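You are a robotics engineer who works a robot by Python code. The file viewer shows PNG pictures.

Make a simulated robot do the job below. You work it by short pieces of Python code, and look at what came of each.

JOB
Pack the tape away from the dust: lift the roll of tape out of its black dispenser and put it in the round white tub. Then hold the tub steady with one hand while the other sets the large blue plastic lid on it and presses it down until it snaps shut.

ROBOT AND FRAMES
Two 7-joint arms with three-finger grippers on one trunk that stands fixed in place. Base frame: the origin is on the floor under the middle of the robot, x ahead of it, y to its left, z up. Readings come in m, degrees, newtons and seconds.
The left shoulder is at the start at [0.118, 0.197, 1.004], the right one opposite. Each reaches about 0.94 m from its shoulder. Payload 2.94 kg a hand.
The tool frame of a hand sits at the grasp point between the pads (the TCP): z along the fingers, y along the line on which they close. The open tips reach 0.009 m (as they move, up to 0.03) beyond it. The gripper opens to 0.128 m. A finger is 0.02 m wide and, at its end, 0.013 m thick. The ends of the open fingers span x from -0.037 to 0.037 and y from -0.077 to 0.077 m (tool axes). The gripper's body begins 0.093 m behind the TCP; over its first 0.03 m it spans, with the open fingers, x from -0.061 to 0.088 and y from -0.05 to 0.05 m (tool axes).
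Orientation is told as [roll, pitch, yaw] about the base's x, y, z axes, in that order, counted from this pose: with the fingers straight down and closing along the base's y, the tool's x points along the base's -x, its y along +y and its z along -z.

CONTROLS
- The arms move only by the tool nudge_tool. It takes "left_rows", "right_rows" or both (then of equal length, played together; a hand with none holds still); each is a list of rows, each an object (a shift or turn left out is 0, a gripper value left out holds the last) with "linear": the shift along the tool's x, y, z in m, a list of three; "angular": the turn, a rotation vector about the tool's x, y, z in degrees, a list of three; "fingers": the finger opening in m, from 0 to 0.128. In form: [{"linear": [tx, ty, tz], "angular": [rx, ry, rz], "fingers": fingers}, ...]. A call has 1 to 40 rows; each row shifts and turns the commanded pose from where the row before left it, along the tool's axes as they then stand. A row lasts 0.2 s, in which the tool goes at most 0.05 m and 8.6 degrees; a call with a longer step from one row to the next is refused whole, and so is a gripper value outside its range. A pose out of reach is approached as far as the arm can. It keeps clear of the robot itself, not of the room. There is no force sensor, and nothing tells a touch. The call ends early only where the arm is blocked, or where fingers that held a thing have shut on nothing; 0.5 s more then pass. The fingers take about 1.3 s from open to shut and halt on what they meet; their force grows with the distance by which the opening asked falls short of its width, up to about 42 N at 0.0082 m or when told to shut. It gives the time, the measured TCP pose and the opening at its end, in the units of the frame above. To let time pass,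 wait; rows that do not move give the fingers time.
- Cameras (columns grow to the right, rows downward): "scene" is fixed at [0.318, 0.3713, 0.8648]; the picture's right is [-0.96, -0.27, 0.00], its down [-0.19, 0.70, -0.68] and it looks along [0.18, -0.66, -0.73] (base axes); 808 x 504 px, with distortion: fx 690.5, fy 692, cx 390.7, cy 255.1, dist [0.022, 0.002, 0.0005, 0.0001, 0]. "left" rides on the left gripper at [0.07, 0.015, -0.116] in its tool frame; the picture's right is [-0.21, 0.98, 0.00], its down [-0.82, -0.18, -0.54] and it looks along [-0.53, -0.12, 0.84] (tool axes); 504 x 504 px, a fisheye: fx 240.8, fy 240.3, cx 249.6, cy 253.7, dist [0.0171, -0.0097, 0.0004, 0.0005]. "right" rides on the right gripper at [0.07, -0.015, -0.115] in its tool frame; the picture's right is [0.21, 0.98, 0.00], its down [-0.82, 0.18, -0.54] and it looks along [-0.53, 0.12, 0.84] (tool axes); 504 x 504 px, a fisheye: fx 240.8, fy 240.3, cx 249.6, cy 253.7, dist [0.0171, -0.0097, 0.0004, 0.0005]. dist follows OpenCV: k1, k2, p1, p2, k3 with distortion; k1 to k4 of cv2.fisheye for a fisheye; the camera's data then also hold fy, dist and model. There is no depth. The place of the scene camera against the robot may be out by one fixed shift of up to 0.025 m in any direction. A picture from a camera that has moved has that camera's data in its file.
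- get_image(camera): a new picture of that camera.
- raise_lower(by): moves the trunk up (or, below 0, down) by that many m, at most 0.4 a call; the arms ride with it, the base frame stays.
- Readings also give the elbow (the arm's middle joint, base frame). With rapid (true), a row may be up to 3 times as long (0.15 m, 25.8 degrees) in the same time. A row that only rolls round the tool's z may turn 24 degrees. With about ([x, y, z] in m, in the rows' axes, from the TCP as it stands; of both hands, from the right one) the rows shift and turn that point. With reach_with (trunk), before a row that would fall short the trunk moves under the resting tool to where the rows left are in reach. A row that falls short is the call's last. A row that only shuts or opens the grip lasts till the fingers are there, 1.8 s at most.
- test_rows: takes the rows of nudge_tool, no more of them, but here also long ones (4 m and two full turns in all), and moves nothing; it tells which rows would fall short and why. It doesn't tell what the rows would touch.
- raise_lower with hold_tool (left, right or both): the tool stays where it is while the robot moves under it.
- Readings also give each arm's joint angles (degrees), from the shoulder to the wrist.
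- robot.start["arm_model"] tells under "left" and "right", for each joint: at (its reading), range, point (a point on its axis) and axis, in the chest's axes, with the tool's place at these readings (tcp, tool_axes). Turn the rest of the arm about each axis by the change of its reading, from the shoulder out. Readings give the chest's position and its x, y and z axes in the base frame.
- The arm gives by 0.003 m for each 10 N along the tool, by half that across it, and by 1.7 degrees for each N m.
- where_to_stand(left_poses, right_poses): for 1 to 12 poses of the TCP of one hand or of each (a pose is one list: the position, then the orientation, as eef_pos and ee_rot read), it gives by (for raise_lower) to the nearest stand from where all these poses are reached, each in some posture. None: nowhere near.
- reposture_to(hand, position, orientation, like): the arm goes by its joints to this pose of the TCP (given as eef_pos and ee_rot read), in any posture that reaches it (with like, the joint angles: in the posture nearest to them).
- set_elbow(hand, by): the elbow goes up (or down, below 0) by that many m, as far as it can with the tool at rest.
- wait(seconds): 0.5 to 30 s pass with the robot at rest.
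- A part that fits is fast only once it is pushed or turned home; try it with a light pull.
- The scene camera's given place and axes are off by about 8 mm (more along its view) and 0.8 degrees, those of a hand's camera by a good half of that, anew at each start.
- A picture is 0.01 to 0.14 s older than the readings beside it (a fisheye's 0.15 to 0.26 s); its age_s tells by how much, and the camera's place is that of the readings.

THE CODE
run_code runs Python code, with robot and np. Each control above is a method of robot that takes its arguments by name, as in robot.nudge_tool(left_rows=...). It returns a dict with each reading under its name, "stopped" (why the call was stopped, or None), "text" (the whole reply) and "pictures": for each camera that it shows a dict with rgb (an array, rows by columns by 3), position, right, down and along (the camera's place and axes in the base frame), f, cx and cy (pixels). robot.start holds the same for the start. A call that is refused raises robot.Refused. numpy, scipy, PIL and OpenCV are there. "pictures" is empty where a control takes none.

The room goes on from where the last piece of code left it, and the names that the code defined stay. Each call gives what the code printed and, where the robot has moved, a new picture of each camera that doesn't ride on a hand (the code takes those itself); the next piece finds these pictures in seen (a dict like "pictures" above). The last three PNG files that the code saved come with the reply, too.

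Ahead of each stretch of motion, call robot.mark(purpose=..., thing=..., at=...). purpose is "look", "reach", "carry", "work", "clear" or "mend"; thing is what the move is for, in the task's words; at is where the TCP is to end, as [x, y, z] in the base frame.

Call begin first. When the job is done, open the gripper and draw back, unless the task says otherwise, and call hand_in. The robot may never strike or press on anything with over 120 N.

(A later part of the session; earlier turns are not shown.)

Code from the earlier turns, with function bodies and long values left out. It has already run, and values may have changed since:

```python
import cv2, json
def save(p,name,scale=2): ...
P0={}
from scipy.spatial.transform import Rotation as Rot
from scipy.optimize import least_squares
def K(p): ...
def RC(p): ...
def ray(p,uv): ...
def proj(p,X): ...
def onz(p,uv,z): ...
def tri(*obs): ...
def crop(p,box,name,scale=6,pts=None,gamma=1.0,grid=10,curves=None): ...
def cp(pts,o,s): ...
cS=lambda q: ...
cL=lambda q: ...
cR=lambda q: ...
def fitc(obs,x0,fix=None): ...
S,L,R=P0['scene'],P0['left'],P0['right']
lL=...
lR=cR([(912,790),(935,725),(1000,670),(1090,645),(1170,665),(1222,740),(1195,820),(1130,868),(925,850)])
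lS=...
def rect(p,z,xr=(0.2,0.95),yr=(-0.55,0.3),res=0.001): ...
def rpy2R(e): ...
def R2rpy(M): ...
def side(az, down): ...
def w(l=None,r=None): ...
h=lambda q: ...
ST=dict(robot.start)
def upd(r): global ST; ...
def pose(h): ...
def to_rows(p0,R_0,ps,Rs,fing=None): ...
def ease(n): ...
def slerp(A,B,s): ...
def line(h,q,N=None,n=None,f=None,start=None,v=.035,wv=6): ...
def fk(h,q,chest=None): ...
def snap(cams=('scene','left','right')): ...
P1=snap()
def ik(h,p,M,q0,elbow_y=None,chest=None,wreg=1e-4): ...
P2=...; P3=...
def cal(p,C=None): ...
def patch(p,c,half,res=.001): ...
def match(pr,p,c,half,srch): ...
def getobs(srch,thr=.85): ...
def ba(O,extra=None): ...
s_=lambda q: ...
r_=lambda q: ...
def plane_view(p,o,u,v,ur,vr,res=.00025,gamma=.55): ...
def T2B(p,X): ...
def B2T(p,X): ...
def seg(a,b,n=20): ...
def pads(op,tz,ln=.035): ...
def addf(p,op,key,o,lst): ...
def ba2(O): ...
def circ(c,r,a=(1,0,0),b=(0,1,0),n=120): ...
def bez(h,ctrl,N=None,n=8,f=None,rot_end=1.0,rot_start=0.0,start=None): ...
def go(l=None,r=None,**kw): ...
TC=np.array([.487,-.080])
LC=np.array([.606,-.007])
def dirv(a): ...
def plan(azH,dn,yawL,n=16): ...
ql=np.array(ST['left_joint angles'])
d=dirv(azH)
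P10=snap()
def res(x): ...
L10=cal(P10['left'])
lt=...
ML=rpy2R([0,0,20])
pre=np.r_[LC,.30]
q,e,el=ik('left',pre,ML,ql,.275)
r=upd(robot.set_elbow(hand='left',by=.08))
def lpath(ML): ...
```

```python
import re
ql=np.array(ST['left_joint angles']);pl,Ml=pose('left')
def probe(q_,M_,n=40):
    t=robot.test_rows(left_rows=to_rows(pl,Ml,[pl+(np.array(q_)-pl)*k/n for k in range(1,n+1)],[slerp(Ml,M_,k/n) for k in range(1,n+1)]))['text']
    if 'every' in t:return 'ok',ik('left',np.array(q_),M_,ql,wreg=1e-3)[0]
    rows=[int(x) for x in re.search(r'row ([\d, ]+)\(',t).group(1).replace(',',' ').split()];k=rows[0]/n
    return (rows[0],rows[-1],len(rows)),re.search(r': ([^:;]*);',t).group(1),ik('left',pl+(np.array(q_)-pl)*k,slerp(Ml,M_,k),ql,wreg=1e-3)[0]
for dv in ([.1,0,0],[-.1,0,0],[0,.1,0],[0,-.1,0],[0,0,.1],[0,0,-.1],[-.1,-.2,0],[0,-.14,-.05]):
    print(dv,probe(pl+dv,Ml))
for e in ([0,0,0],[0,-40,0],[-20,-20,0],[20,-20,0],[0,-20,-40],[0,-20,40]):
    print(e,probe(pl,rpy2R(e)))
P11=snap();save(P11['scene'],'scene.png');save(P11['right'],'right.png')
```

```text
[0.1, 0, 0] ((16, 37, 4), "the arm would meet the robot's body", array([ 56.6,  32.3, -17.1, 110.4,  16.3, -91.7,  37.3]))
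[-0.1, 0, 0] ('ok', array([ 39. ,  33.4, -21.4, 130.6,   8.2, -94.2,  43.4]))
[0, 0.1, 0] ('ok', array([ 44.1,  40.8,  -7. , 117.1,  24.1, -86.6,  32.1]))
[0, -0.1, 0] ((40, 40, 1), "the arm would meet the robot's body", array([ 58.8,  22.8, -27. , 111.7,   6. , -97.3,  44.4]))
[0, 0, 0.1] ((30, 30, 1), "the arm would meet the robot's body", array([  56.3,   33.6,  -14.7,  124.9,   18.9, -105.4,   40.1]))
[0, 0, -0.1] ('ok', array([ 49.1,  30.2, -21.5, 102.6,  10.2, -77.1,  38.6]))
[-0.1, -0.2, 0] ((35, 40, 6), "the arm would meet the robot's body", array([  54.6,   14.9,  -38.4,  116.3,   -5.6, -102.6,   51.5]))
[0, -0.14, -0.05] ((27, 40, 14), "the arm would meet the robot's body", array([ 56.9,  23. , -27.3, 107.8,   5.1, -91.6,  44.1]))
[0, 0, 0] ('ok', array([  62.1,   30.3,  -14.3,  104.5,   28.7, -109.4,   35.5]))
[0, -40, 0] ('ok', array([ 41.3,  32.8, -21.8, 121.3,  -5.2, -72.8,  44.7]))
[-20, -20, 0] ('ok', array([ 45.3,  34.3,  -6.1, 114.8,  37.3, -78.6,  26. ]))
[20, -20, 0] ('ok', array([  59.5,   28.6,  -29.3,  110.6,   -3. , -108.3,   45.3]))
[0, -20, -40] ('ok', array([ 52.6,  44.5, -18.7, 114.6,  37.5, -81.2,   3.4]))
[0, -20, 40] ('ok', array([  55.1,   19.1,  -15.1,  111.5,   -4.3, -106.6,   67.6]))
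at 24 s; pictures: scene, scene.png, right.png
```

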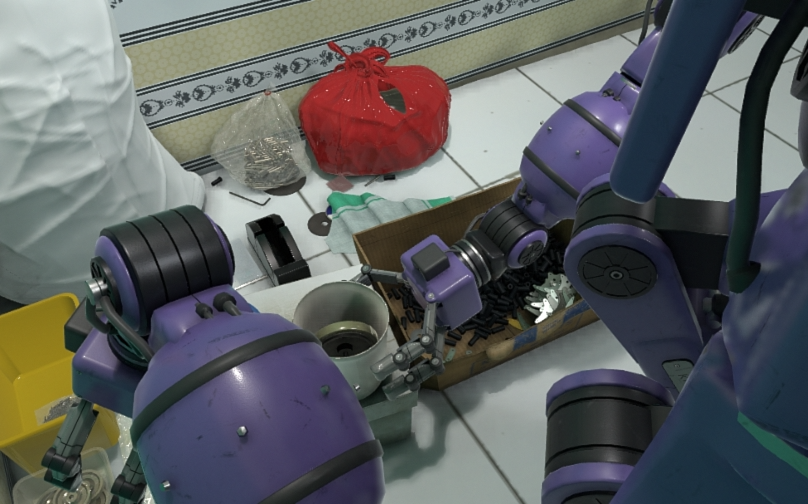

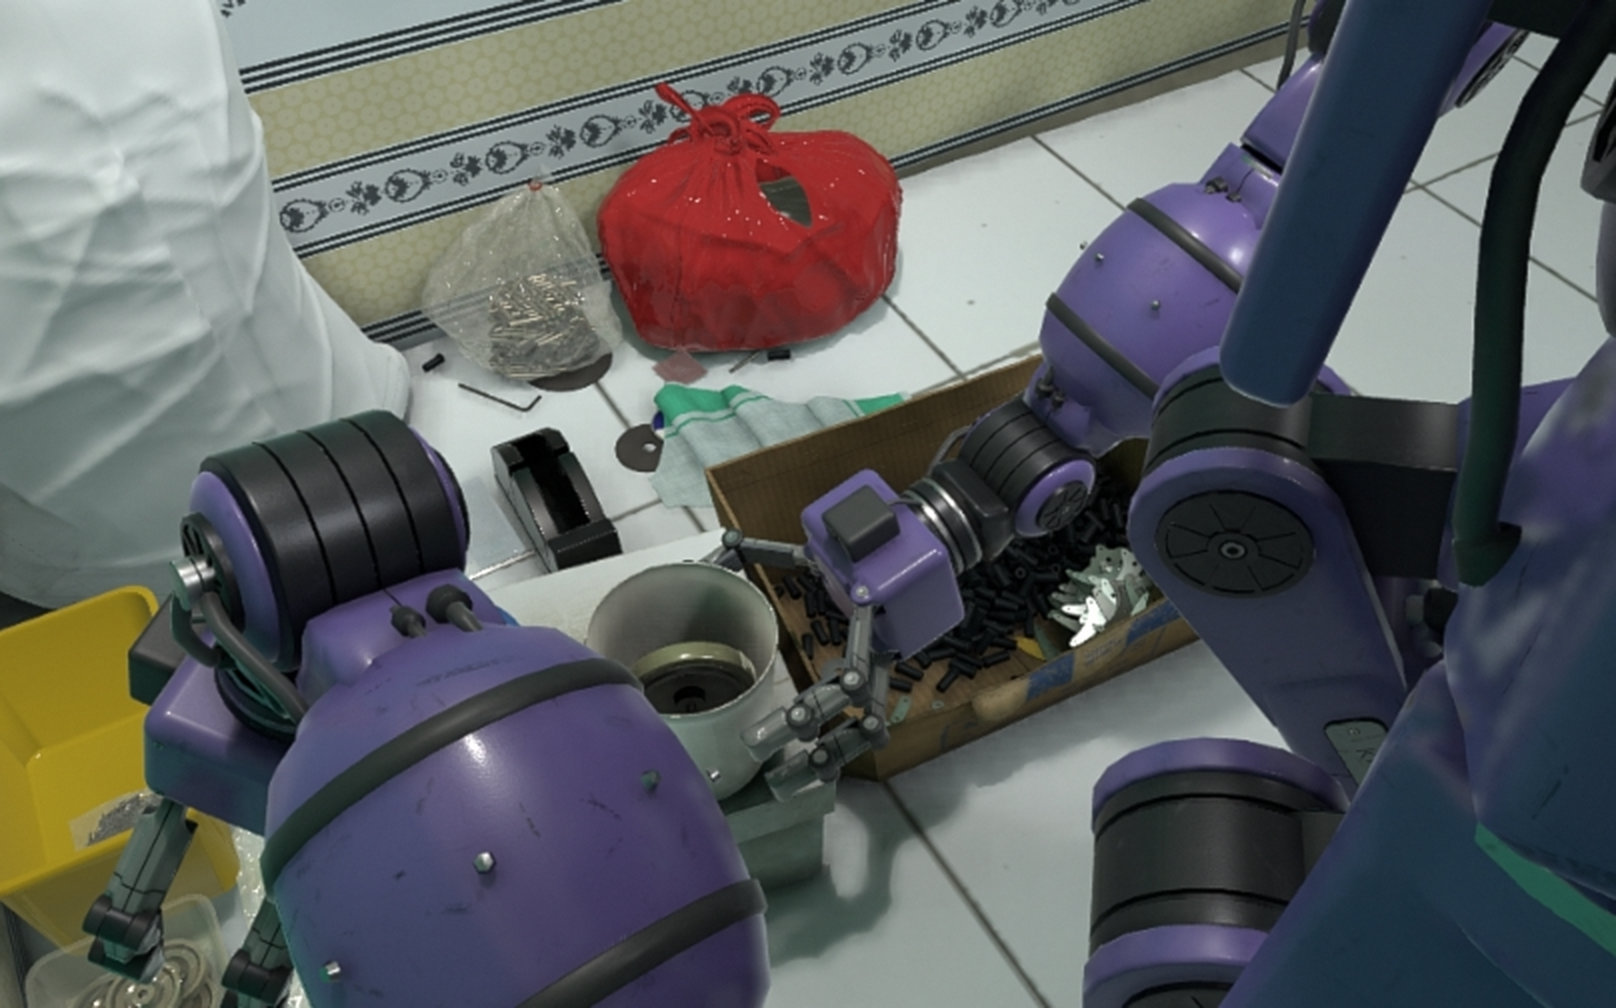

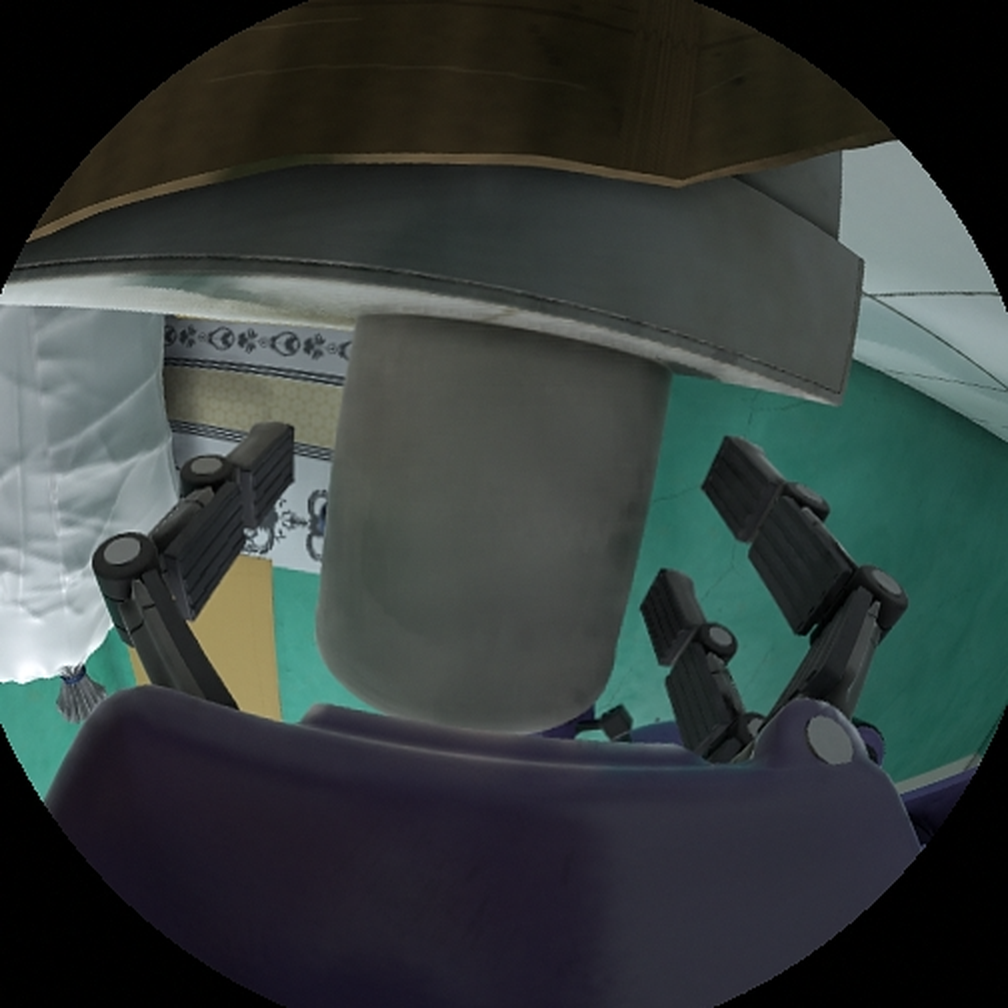

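```python
def chain(h,way):
    st=pose(h);rows=[]
    for w_ in way:
        q_,M_,n=w_[:3];f=w_[3] if len(w_)>3 else None;q_=np.array(q_,float)
        rows+=to_rows(st[0],st[1],[st[0]+(q_-st[0])*k/n for k in range(1,n+1)],[slerp(st[1],M_,k/n) for k in range(1,n+1)],[f]+[None]*(n-1));st=(q_,M_)
    return rows
def short(t):return t.replace('left hand would fall short: ','').replace("the arm would meet the robot's body",'BODY').split('; with reach')[0][:170]
for yawL in (-45,-20,0,20,45):
    ML=rpy2R([0,0,yawL])
    for n1,n2 in ((6,8),(14,14)):
        rows=chain('left',[(pl,rpy2R([0,0,0]),n1),([*LC,.295],ML,n2),([*LC,.243],ML,2),([*LC,.275],ML,1,.116),([*TC,.275],ML,6),([*TC,.215],ML,3)])
        print(yawL,n1,n2,short(robot.test_rows(left_rows=rows)['text']))
```

```text
-45 6 8 row 1, 2, 3, 4, 5, 6, 10, 11, 12, 13, 14, 16, 22, 23, 25, 26 (row 1: BODY; short by 0.0 m and 3.0 degrees; another posture of the arm reaches the last pose
-45 14 14 row 15, 16, 17, 18, 19, 20, 21, 22, 23, 24, 25, 26, 27, 28, 35, 36, 37 (row 15: BODY; short by 0.011 m and 3.0 degrees; another posture of the arm reaches the last pose
-20 6 8 row 1, 2, 3, 4, 5, 6, 11, 12, 13, 14, 15, 16 (row 1: BODY; short by 0.0 m and 3.0 degrees; the last pose is in reach with the trunk moved by 0.15 m
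-20 14 14 row 15, 16, 17, 18, 19, 20, 21, 22, 23, 24, 25, 26, 27, 28 (row 15: BODY; short by 0.011 m and 1.0 degrees; the last pose is in reach with the trunk moved by 0.15 m
0 6 8 row 1, 2, 3, 4, 5, 6, 11, 12, 13, 14, 16 (row 1: BODY; short by 0.0 m and 3.0 degrees; the last pose is in reach with the trunk moved by 0.15 m
0 14 14 row 15, 16, 17, 18, 19, 20, 21, 22, 23, 24, 25, 26, 27, 28 (row 15: BODY; short by 0.011 m and 0.0 degrees; the last pose is in reach with the trunk moved by 0.15 m
20 6 8 row 1, 2, 3, 4, 5, 6, 11, 12, 13, 14, 15, 16, 17 (row 1: BODY; short by 0.0 m and 3.0 degrees; another posture of the arm reaches the last pose
20 14 14 row 15, 16, 17, 18, 19, 21, 22, 23, 24, 27, 28 (row 15: BODY; short by 0.011 m and 1.0 degrees; another posture of the arm reaches the last pose
45 6 8 row 1, 2, 3, 4, 5, 6, 10, 11, 12, 13, 14, 15, 16, 17, 23 (row 1: BODY; short by 0.0 m and 3.0 degrees; the last pose is in reach with the trunk moved by 0.05 m
45 14 14 row 15, 16, 17, 18, 19, 26, 27, 28, 37 (row 15: BODY; short by 0.011 m and 3.0 degrees; another posture of the arm reaches the last pose
at 24 s; pictures: scene
```

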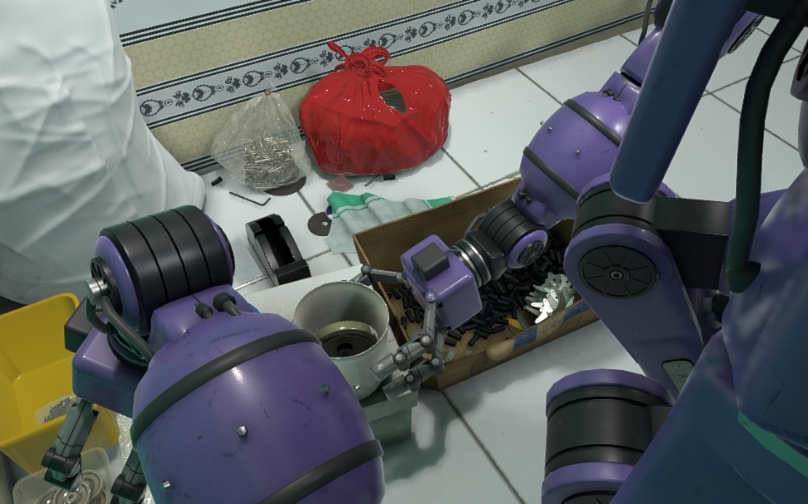

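```python
def bad(rows,h='left'):
    t=robot.test_rows(**{h+'_rows':rows})['text']
    if 'every' in t:return []
    return [int(x) for x in re.search(r'row ([\d, ]+)\(',t).group(1).replace(',',' ').split()]
def show(rows,h='left'):
    b=bad(rows,h);return ''.join('X' if i+1 in b else '.' for i in range(len(rows)))
M00=rpy2R([0,0,0])
for dx in (.02,.05,.1,.15,.2,.28):print('fwd',dx,show(chain('left',[(pl+[dx,0,0],Ml,40)])),ik('left',pl+[dx,0,0],Ml,ql,wreg=1e-3)[0])
for n in (3,4,5,6,7,8,10,12,14,20):print('rot',n,show(chain('left',[(pl,M00,n)])))
for yawL in (-20,0,20,45):
    for z in (.275,.295):print('lid',yawL,z,show(chain('left',[([*LC,z],rpy2R([0,0,yawL]),40)])))
for a in (-30,-45,-60,-75):
    for dn in (15,25):
        M_=side(a,dn);H_=np.r_[TC,.172]
        print('hold',a,dn,show(chain('left',[(H_-dirv(a)*.13+[0,0,.06],M_,14),(H_,M_,6)])))
```

```text
fwd 0.02 ........................................ [ 54.2  32.5 -17.5 113.7  15.5 -92.4  38.2]
fwd 0.05 ........................................ [ 57.9  32.2 -17.  108.7  16.7 -91.3  36.8]
fwd 0.1 ...............X.......X..X.........X... [ 64.2  31.6 -16.4  99.6  18.4 -88.9  34.1]
fwd 0.15 .......XXXXXX.XXXXX.XXXXXXXXX.XXXXXXXXXX [ 70.7  30.7 -16.1  89.4  19.6 -85.8  31.2]
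fwd 0.2 .....XXXXXXXXXXXXXXXXXXXXXXXXXXXXXXXXXXX [ 77.6  29.6 -16.   77.6  20.5 -81.7  27.8]
fwd 0.28 ...XXXXXXXXXXXXXXXXXXXXXXXXXXXXXXXXXXXXX [ 91.1  26.7 -15.7  52.7  21.7 -72.2  20.8]
rot 3 XXX
rot 4 .XXX
rot 5 ..XXX
rot 6 XXXXXX
rot 7 ..XXXXX
rot 8 ........
rot 10 ..........
rot 12 ............
rot 14 ..............
rot 20 ....................
lid -20 0.275 ..........XXXXXXXXXXXXXXXXXXXXXXXXXXXXXX
lid -20 0.295 .........XXXXXXXX.XXXXXXXXXXXXXXXXXXXXXX
lid 0 0.275 ..........XXXXXXXXXXXXXXXXXXXXXXXXXXXXXX
lid 0 0.295 ........XXXXXXXXX.XXXXX.XXXXXXXXXXXXXXXX
lid 20 0.275 .........XXXXXXXX.XXXXX.XXXXXXXXXXXXXXXX
lid 20 0.295 ........XXXXXXXXX.XXXXX.X.XXXXXXXXXXXXXX
lid 45 0.275 .........XXXXXXXX.XXXXX.XXXXX.XXXXXXXXXX
lid 45 0.295 ........XXXXXXXXX.XXXXX.X.XXXXXXXXXXXXXX
hold -30 15 .......X.XXXXX......
hold -30 25 .......X.XXXXX......
hold -45 15 ................X...
hold -45 25 ...............X....
hold -60 15 ....................
hold -60 25 ....................
hold -75 15 ....................
hold -75 25 ....................
at 24 s; pictures: scene
```

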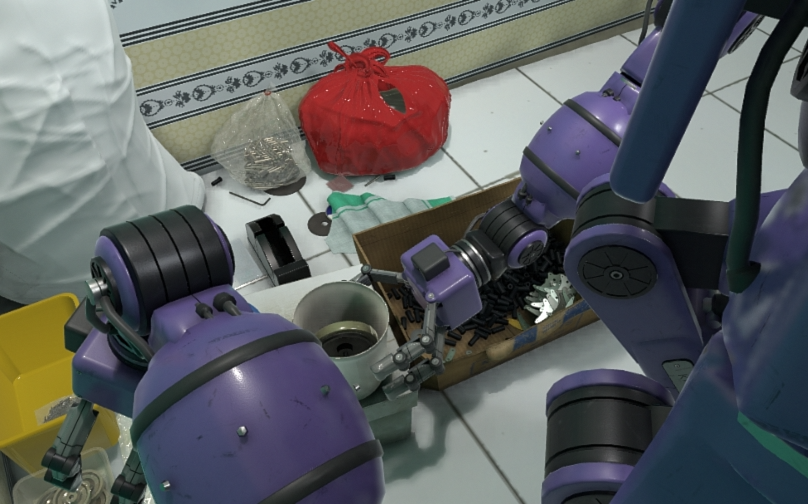

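```python
jS=cS([(238,930),(275,970),(340,986),(410,972),(470,930),(503,865),(500,810)]);jL=h([(225,292),(245,270),(280,262),(315,274),(337,300),(341,330)])
print('jar',fitc([(cal(S),jS),(L10,jL)],[.6,0,.125,.04],{2:.127}))
azL=-56;dL=dirv(azL);TC=np.array([.4855,-.0797])
MHL=side(azL,15)@Rot.from_euler('z',-2.9,degrees=True).as_matrix();HL=np.r_[TC,.173]
yawR=115;MR=rpy2R([0,0,yawR]);preR=np.r_[LC,.295]
def sim(h,rows):
    p,M=pose(h);o=[]
    for rw in rows:
        p=p+M@np.array(rw.get('linear',[0,0,0]));M=M@Rot.from_rotvec(rw.get('angular',[0,0,0]),degrees=True).as_matrix();o.append((p,M))
    return o
def handpts(op):
    tz=.03-.021*(op/.128)**2
    c=[pads(op,tz,.065),pads(op+.026,tz,.065),pads(op+.048,tz-.025,.045)]
    for x in (-.061,.045,.088):c.append(seg([x,-.05,-.093],[x,.05,-.093],8))
    return np.vstack(c)
def clr(F,c,r,zt):
    rad=np.linalg.norm(F[:,:2]-c,axis=1)-r;dz=F[:,2]-zt
    return np.where(dz>0,np.hypot(np.maximum(rad,0),dz),rad).min()
def clr_disc(F,c,r,z0,z1):
    rad=np.maximum(np.linalg.norm(F[:,:2]-c,axis=1)-r,0);dz=np.maximum(np.maximum(F[:,2]-z1,z0-F[:,2]),0);return np.hypot(rad,dz).min()
n=18;pr=pose('right')[0];pl=pose('left')[0]
rr=bez('right',[pr-d*.07+[0,0,.05],pr-d*.05+[0,0,.19],preR],MR,n=n,rot_start=.17,rot_end=1)
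HL1=HL-dL*.03+[0,0,.008]
lr=bez('left',[pl+[-.15,0,-.02],HL-dL*.19+[0,0,.03],HL1],MHL,n=n,rot_end=.67)
from scipy.spatial.distance import cdist
for i,((p,M),(p2,M2)) in enumerate(zip(sim('right',rr),sim('left',lr))):
    F=p+handpts(.128)@M.T;F2=p2+handpts(.128)@M2.T
    print(i,p.round(3),'tub %.3f lid %.3f'%(clr(F,TC,.0555,.232),clr_disc(F,LC,.059,.237,.248)),p2.round(3),'tub %.3f lid %.3f jar %.3f low %.3f  hands %.3f'%(clr(F2,TC,.0555,.232),clr_disc(F2,LC,.059,.237,.248),clr(F2,LC,.042,.24),F2[:-24,2].min(),cdist(F,F2).min()))
ex_r=to_rows(preR,MR,[np.r_[LC,.245],np.r_[LC,.265],np.r_[TC,.265],np.r_[TC,.24],np.r_[TC,.23],np.r_[TC,.222]],[MR]*6,[None,.116,None,None,None,None])
ex_l=to_rows(HL1,MHL,[HL]*6,[MHL]*6,[.106]+[None]*5)
print(robot.test_rows(right_rows=rr+ex_r,left_rows=lr+ex_l)['text'])
```

```text
jar (array([ 0.6082, -0.0082,  0.127 ,  0.0425]), 0.0011)
0 [ 0.464 -0.101  0.181] tub 0.008 lid 0.112 [0.589 0.132 0.317] tub 0.132 lid 0.060 jar 0.072 low 0.290  hands 0.197
1 [ 0.458 -0.107  0.19 ] tub 0.010 lid 0.116 [0.575 0.131 0.314] tub 0.123 lid 0.062 jar 0.076 low 0.283  hands 0.185
2 [ 0.452 -0.113  0.202] tub 0.014 lid 0.120 [0.558 0.13  0.31 ] tub 0.115 lid 0.066 jar 0.082 low 0.275  hands 0.171
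3 [ 0.448 -0.119  0.218] tub 0.019 lid 0.119 [0.54  0.128 0.305] tub 0.107 lid 0.074 jar 0.091 low 0.267  hands 0.158
4 [ 0.446 -0.122  0.236] tub 0.020 lid 0.117 [0.52  0.125 0.299] tub 0.101 lid 0.084 jar 0.102 low 0.257  hands 0.142
5 [ 0.447 -0.122  0.256] tub 0.027 lid 0.112 [0.5   0.121 0.29 ] tub 0.095 lid 0.095 jar 0.114 low 0.246  hands 0.124
6 [ 0.454 -0.118  0.276] tub 0.035 lid 0.105 [0.481 0.114 0.279] tub 0.091 lid 0.109 jar 0.128 low 0.234  hands 0.108
7 [ 0.465 -0.11   0.292] tub 0.032 lid 0.097 [0.462 0.104 0.267] tub 0.088 lid 0.115 jar 0.134 low 0.221  hands 0.092
8 [ 0.48  -0.099  0.304] tub 0.031 lid 0.088 [0.447 0.091 0.253] tub 0.084 lid 0.106 jar 0.125 low 0.207  hands 0.082
9 [ 0.497 -0.086  0.31 ] tub 0.035 lid 0.077 [0.436 0.075 0.238] tub 0.080 lid 0.096 jar 0.114 low 0.193  hands 0.087
10 [ 0.515 -0.074  0.313] tub 0.039 lid 0.069 [0.43  0.056 0.224] tub 0.074 lid 0.081 jar 0.099 low 0.180  hands 0.099
11 [ 0.532 -0.061  0.314] tub 0.042 lid 0.065 [0.43  0.036 0.212] tub 0.068 lid 0.066 jar 0.083 low 0.170  hands 0.110
12 [ 0.548 -0.049  0.312] tub 0.043 lid 0.063 [0.433 0.016 0.202] tub 0.055 lid 0.052 jar 0.069 low 0.160  hands 0.094
13 [ 0.563 -0.039  0.309] tub 0.045 lid 0.059 [ 0.44  -0.002  0.195] tub 0.041 lid 0.041 jar 0.056 low 0.153  hands 0.084
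14 [ 0.576 -0.029  0.305] tub 0.046 lid 0.054 [ 0.447 -0.019  0.189] tub 0.030 lid 0.032 jar 0.044 low 0.147  hands 0.077
15 [ 0.588 -0.02   0.302] tub 0.048 lid 0.046 [ 0.455 -0.033  0.185] tub 0.021 lid 0.028 jar 0.034 low 0.144  hands 0.071
16 [ 0.598 -0.013  0.298] tub 0.051 lid 0.040 [ 0.463 -0.045  0.183] tub 0.014 lid 0.025 jar 0.027 low 0.141  hands 0.067
17 [ 0.606 -0.007  0.295] tub 0.055 lid 0.038 [ 0.469 -0.055  0.181] tub 0.010 lid 0.022 jar 0.023 low 0.139  hands 0.065
every row is in reach
at 24 s; pictures: scene
```

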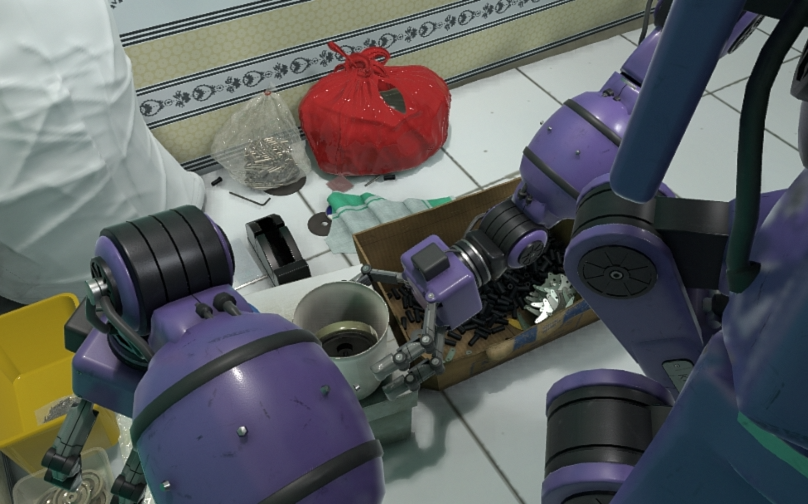

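```python
robot.mark(purpose='reach',thing='large blue plastic lid (right hand), round white tub (left hand)',at=preR.tolist())
go(l=lr,r=rr)
P12=snap();save(P12['right'],'right.png');save(P12['left'],'left.png')
```

```text
None clock: 28.4
left_eef_pos: [0.4681, -0.058, 0.185]
left_ee_rot: [-12.3, -74.6, -43.2]
left_opening: 0.128
left_joint angles: [39.9, 32.1, -45.4, 82.0, 6.2, 18.0, 9.9]
left_elbow: [0.177, 0.3426, 0.4554]
right_eef_pos: [0.606, -0.0064, 0.2974]
right_ee_rot: [-0.1, 0.0, 114.8]
right_opening: 0.1279
right_joint angles: [91.7, 42.9, -63.5, 95.0, 54.9, -84.6, -44.5]
right_elbow: [0.4703, -0.3093, 0.5845]
left joints allow a turn about the tool's z of: [170.0, -130.0]
right joints allow a turn about the tool's z of: [260.0, -140.0]
trunk travel left (down, up): [-0.011, 0.536]
chest position: [0.1525, 0.0005, 0.8109]
chest axes: [[0.6735, 0.0001, -0.7392], [-0.0001, 1.0, 0.0001], [0.7392, 0.0, 0.6735]]
at 28 s; pictures: scene, right.png, left.png
```

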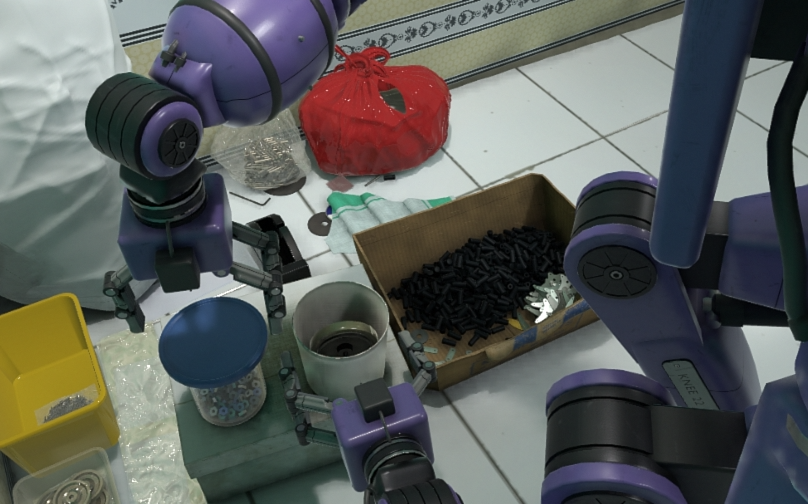

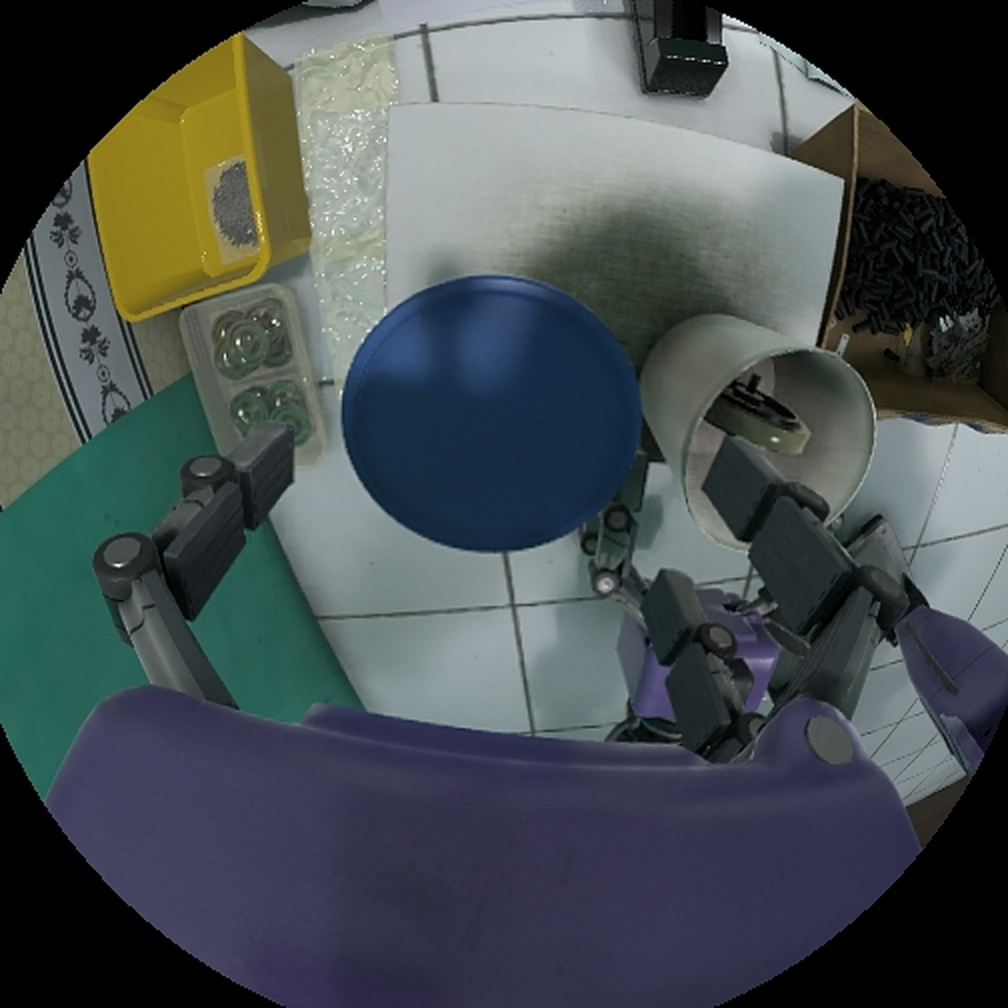

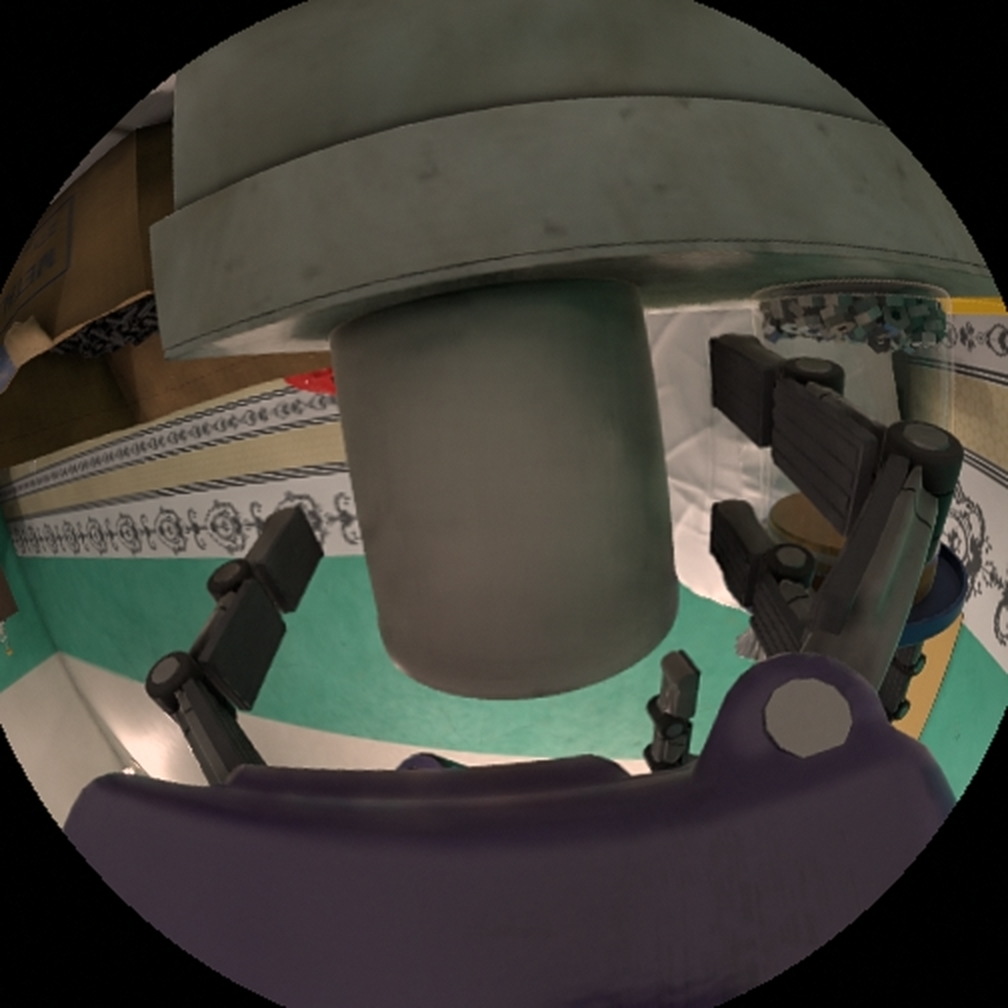

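```python
from scipy.ndimage import map_coordinates
R12,L12,S12=cal(P12['right']),cal(P12['left']),cal(P12['scene'])
def sil_res(p,uv,c,r,z0,z1,k=0):
    D=ray(p,uv);o=p['position'];t=((c-o[:2])@D[:,:2].T)/(D[:,:2]**2).sum(1)
    z=np.clip(o[2]+t*D[:,2],z0,z1);t=np.where((z>z0)&(z<z1),t,(z-o[2])/D[:,2]);X_=o+t[:,None]*D
    return np.linalg.norm(X_[:,:2]-c,axis=1)-(r+k*(z-z1))
def blue_edge(p,c,n=72):
    a=p['rgb'].astype(float);b=(a[...,2]-a[...,0])/(a.sum(2)+30)
    c0=proj(p,c)[0];b0=map_coordinates(b,[[c0[1]],[c0[0]]],order=1)[0]
    m=((b>.5*b0)&(a[...,2]>a[...,1])).astype(np.uint8);m=cv2.morphologyEx(m,cv2.MORPH_CLOSE,np.ones((3,3),np.uint8));m=cv2.morphologyEx(m,cv2.MORPH_OPEN,np.ones((3,3),np.uint8))
    _,lab=cv2.connectedComponents(m);m=(lab==lab[int(c0[1]),int(c0[0])]).astype(float);out=[]
    for th in np.linspace(0,2*np.pi,n,endpoint=False):
        e=np.array([np.cos(th),np.sin(th)]);s=np.arange(0,180,.25);P_=c0+s[:,None]*e
        v=map_coordinates(m,[P_[:,1],P_[:,0]],order=1);k=np.where(v>.5)[0].max()
        s=s[k]+np.arange(-2.5,2.6,.1);P_=c0+s[:,None]*e
        g=np.stack([map_coordinates(a[...,j],[P_[:,1],P_[:,0]],order=3,prefilter=False) for j in range(3)],1);g=np.linalg.norm(np.gradient(g,axis=0),axis=1)
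        out.append(P_[g.argmax()])
    return np.array(out)
LV=[(n_,p,blue_edge(cal(p),[*LC,.247])) for n_,p in [('L0',P0['left']),('L1',P1['left']),('L2',P2['left']),('L3',P3['left']),('S0',P0['scene']),('R12',P12['right'])]]
for rl in (.058,.059,.060):
  for n_,p,uv in LV:
    s=least_squares(lambda x:sil_res(cal(p),uv,x[:2],rl,x[2]-.009,x[2]),[*LC,.247],loss='cauchy',f_scale=.0004);print(rl,n_,s.x.round(4),np.median(abs(s.fun)).round(5))
s=least_squares(lambda x:np.concatenate([sil_res(cal(p),uv,x[:2],x[3],x[2]-x[4],x[2]) for _,p,uv in LV]),[*LC,.247,.059,.009],loss='cauchy',f_scale=.001);print(s.x.round(4));LID=s.x
lv=[circ(LID[:3],LID[3]),circ([*LID[:2],LID[2]-LID[4]],LID[3]),circ([*TC,.232],.0555),circ([*TC,.125],.05)]
crop(R12,(160,125,450,290),'a.png',5,pts=LV[-1][2],curves=lv,gamma=.7)
crop(L12,(140,120,500,370),'b.png',4,curves=lv,gamma=.7)
crop(S12,(95,240,445,450),'c.png',4,curves=lv+[T2B(R12,pads(.128,.0045,.029)),T2B(L12,pads(.128,.0045,.029))],gamma=.7)
```

```text
0.058 L0 [ 0.6054 -0.0053  0.2505] 0.00039
0.058 L1 [ 0.6044 -0.0062  0.2503] 0.00038
0.058 L2 [ 0.6063 -0.0053  0.2527] 0.00027
0.058 L3 [ 0.6081 -0.0068  0.2501] 0.00028
0.058 S0 [ 0.6029 -0.0046  0.2539] 0.00017
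0.058 R12 [ 0.6089 -0.007   0.2501] 0.00023
0.059 L0 [ 0.6099 -0.0066  0.2441] 0.0004
0.059 L1 [ 0.6089 -0.0075  0.245 ] 0.00038
0.059 L2 [ 0.6082 -0.0079  0.2476] 0.00027
0.059 L3 [ 0.6099 -0.0092  0.2475] 0.00027
0.059 S0 [ 0.608  -0.0108  0.2436] 0.00018
0.059 R12 [ 0.6082 -0.006   0.2472] 0.00023
0.06 L0 [ 0.6274 -0.0116  0.2235] 0.0015
0.06 L1 [ 0.6133 -0.0088  0.2398] 0.00038
0.06 L2 [ 0.6101 -0.0105  0.2425] 0.00027
0.06 L3 [ 0.6118 -0.0117  0.2449] 0.00025
0.06 S0 [ 0.613  -0.017   0.2332] 0.00017
0.06 R12 [ 0.6075 -0.005   0.2443] 0.00024
[ 0.6074 -0.0067  0.2471  0.0593 -0.0305]
at 28 s; pictures: a.png, b.png, c.png
```

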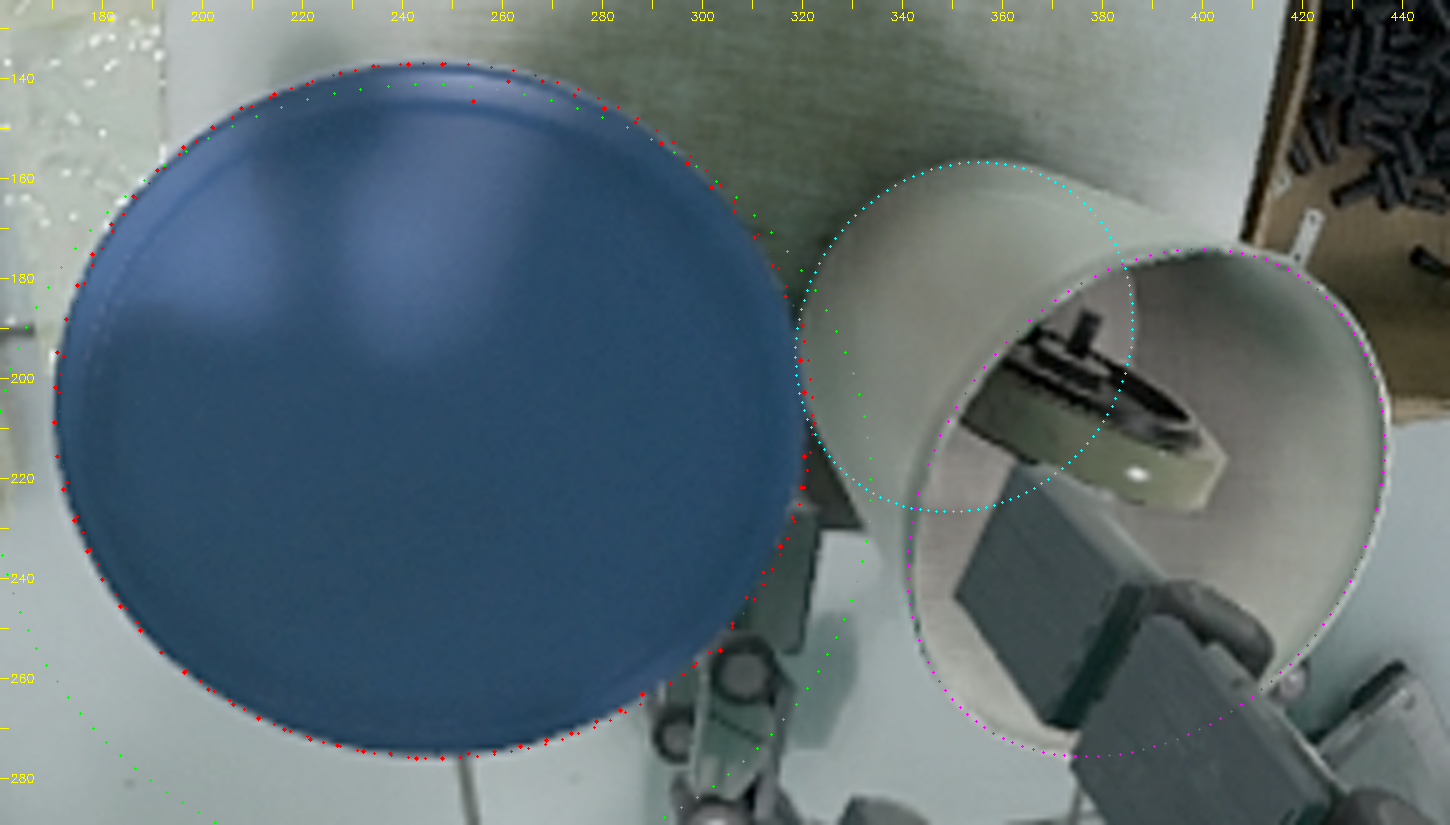

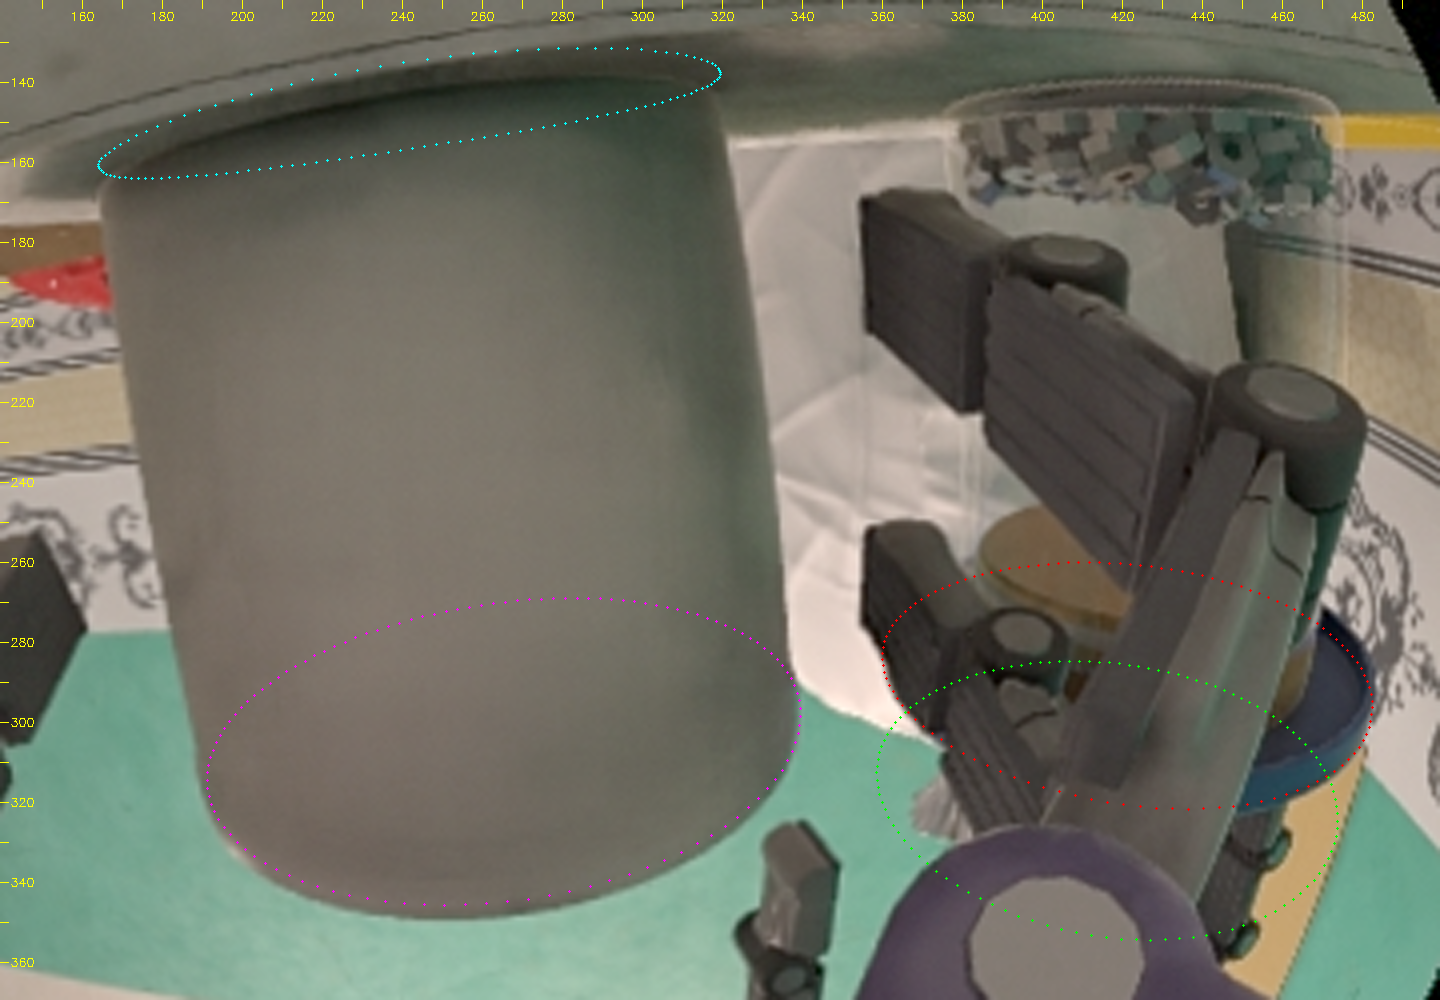

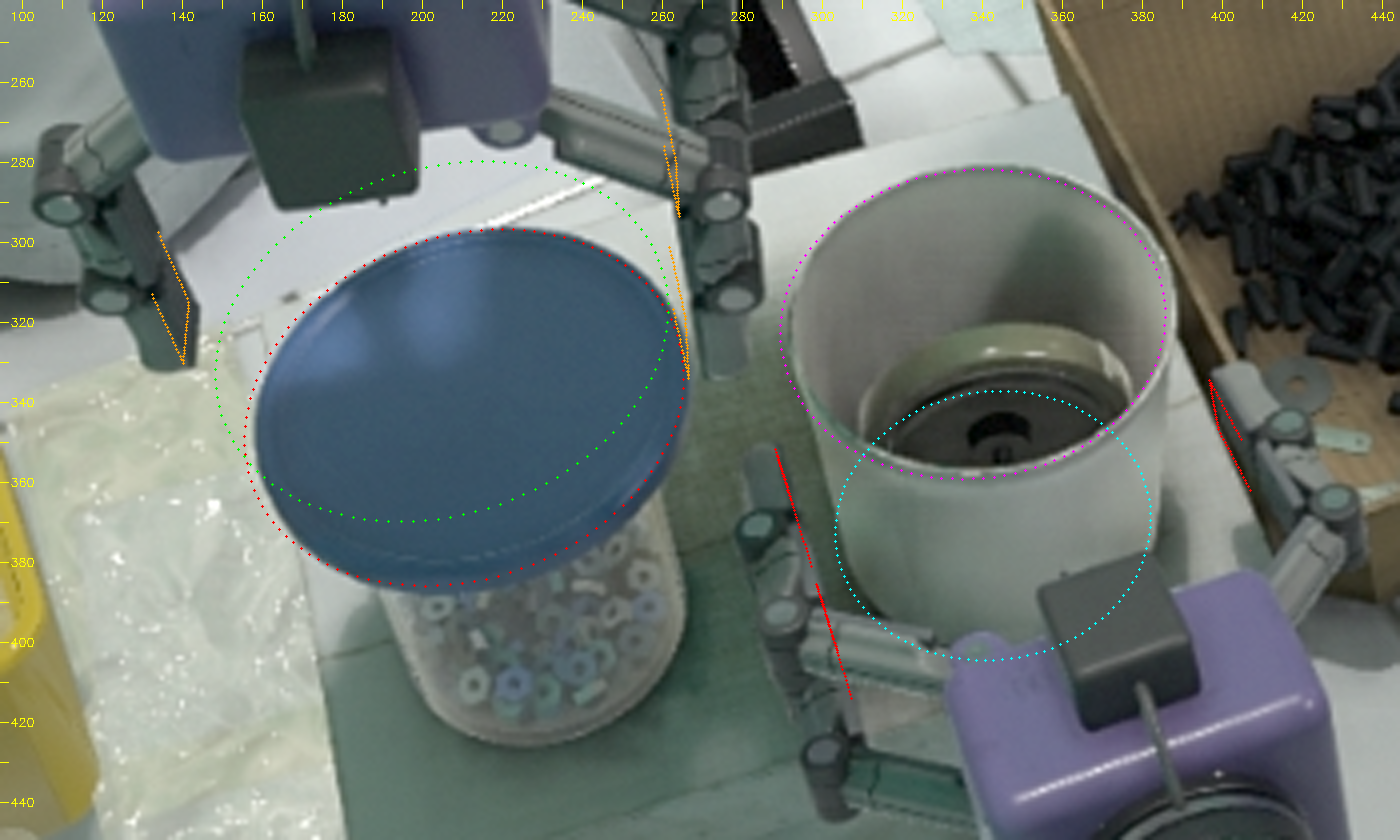

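```python
sL=cp([(101,205),(117,340),(143,490),(172,630),(196,770),(215,835),(270,885),(350,912),(450,921),(560,908),(670,868),(750,810),(795,735),(790,650),(778,490),(763,350),(745,230),(727,145)],(140,120),4)
s=least_squares(lambda x:sil_res(L12,sL,x[:2],.0558,x[2]-.11,x[2],.0495),[*TC,.233]);print(s.x,s.fun.round(4));TL=s.x
HL=np.r_[TL[:2],TL[2]-.058]-dL*.001
rl=.0587
s=least_squares(lambda x:sil_res(R12,LV[-1][2],x[:2],rl,x[2]-.009,x[2]),[*LC,.247],loss='cauchy',f_scale=.0004);print(s.x)
GR=s.x-MR[:,1]*.0012+[0,0,-.001];print(HL,GR)
robot.mark(purpose='reach',thing='large blue plastic lid (right hand), round white tub (left hand)',at=GR.tolist())
go(l=bez('left',[HL-dL*.015,HL],MHL,n=5,f=.122),r=bez('right',[GR+[0,0,.035],GR],MR,n=5))
P13=snap();R13,L13,S13=cal(P13['right']),cal(P13['left']),cal(P13['scene'])
e13=blue_edge(R13,[*LC,.247]);s=least_squares(lambda x:sil_res(R13,e13,x[:2],rl,x[2]-.009,x[2]),[*LC,.247],loss='cauchy',f_scale=.0004);print(s.x,B2T(R13,s.x))
save(R13,'right.png');crop(L13,(110,110,500,400),'b.png',3,curves=[circ(TL,.0558)],gamma=.7);crop(S13,(95,240,445,450),'c.png',4,gamma=.7)
```

```text
[ 0.48528932 -0.08116709  0.23553213] [-0.0006 -0.0002 -0.0004 -0.0007  0.0005  0.0007  0.0007  0.0003  0.0001
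 -0.     -0.0005 -0.0008  0.0001 -0.      0.0002  0.0004  0.0003 -0.0002]
[ 0.6083963  -0.00630799  0.24810553]
[ 0.48473013 -0.08033805  0.17753213] [ 0.60948387 -0.00580085  0.24710553]
None clock: 29.9
left_eef_pos: [0.4831, -0.079, 0.1766]
left_ee_rot: [-10.7, -74.7, -45.2]
left_opening: 0.122
left_joint angles: [43.2, 29.3, -46.3, 77.6, 5.9, 18.1, 10.0]
left_elbow: [0.1897, 0.3225, 0.4469]
right_eef_pos: [0.6091, -0.0075, 0.2465]
right_ee_rot: [-0.2, 0.1, 114.7]
right_opening: 0.1279
right_joint angles: [89.3, 40.1, -65.1, 87.6, 52.0, -79.0, -47.7]
right_elbow: [0.4601, -0.3004, 0.5673]
left joints allow a turn about the tool's z of: [160.0, -100.0]
right joints allow a turn about the tool's z of: [260.0, -30.0]
trunk travel left (down, up): [-0.011, 0.536]
chest position: [0.1526, 0.0006, 0.8109]
chest axes: [[0.6734, 0.0, -0.7393], [0.0, 1.0, 0.0], [0.7393, 0.0, 0.6734]]
[ 0.60868297 -0.00695348  0.24741846] [[-0.00066918  0.0001473  -0.00092015]]
at 30 s; pictures: scene, right.png, b.png, c.png
```

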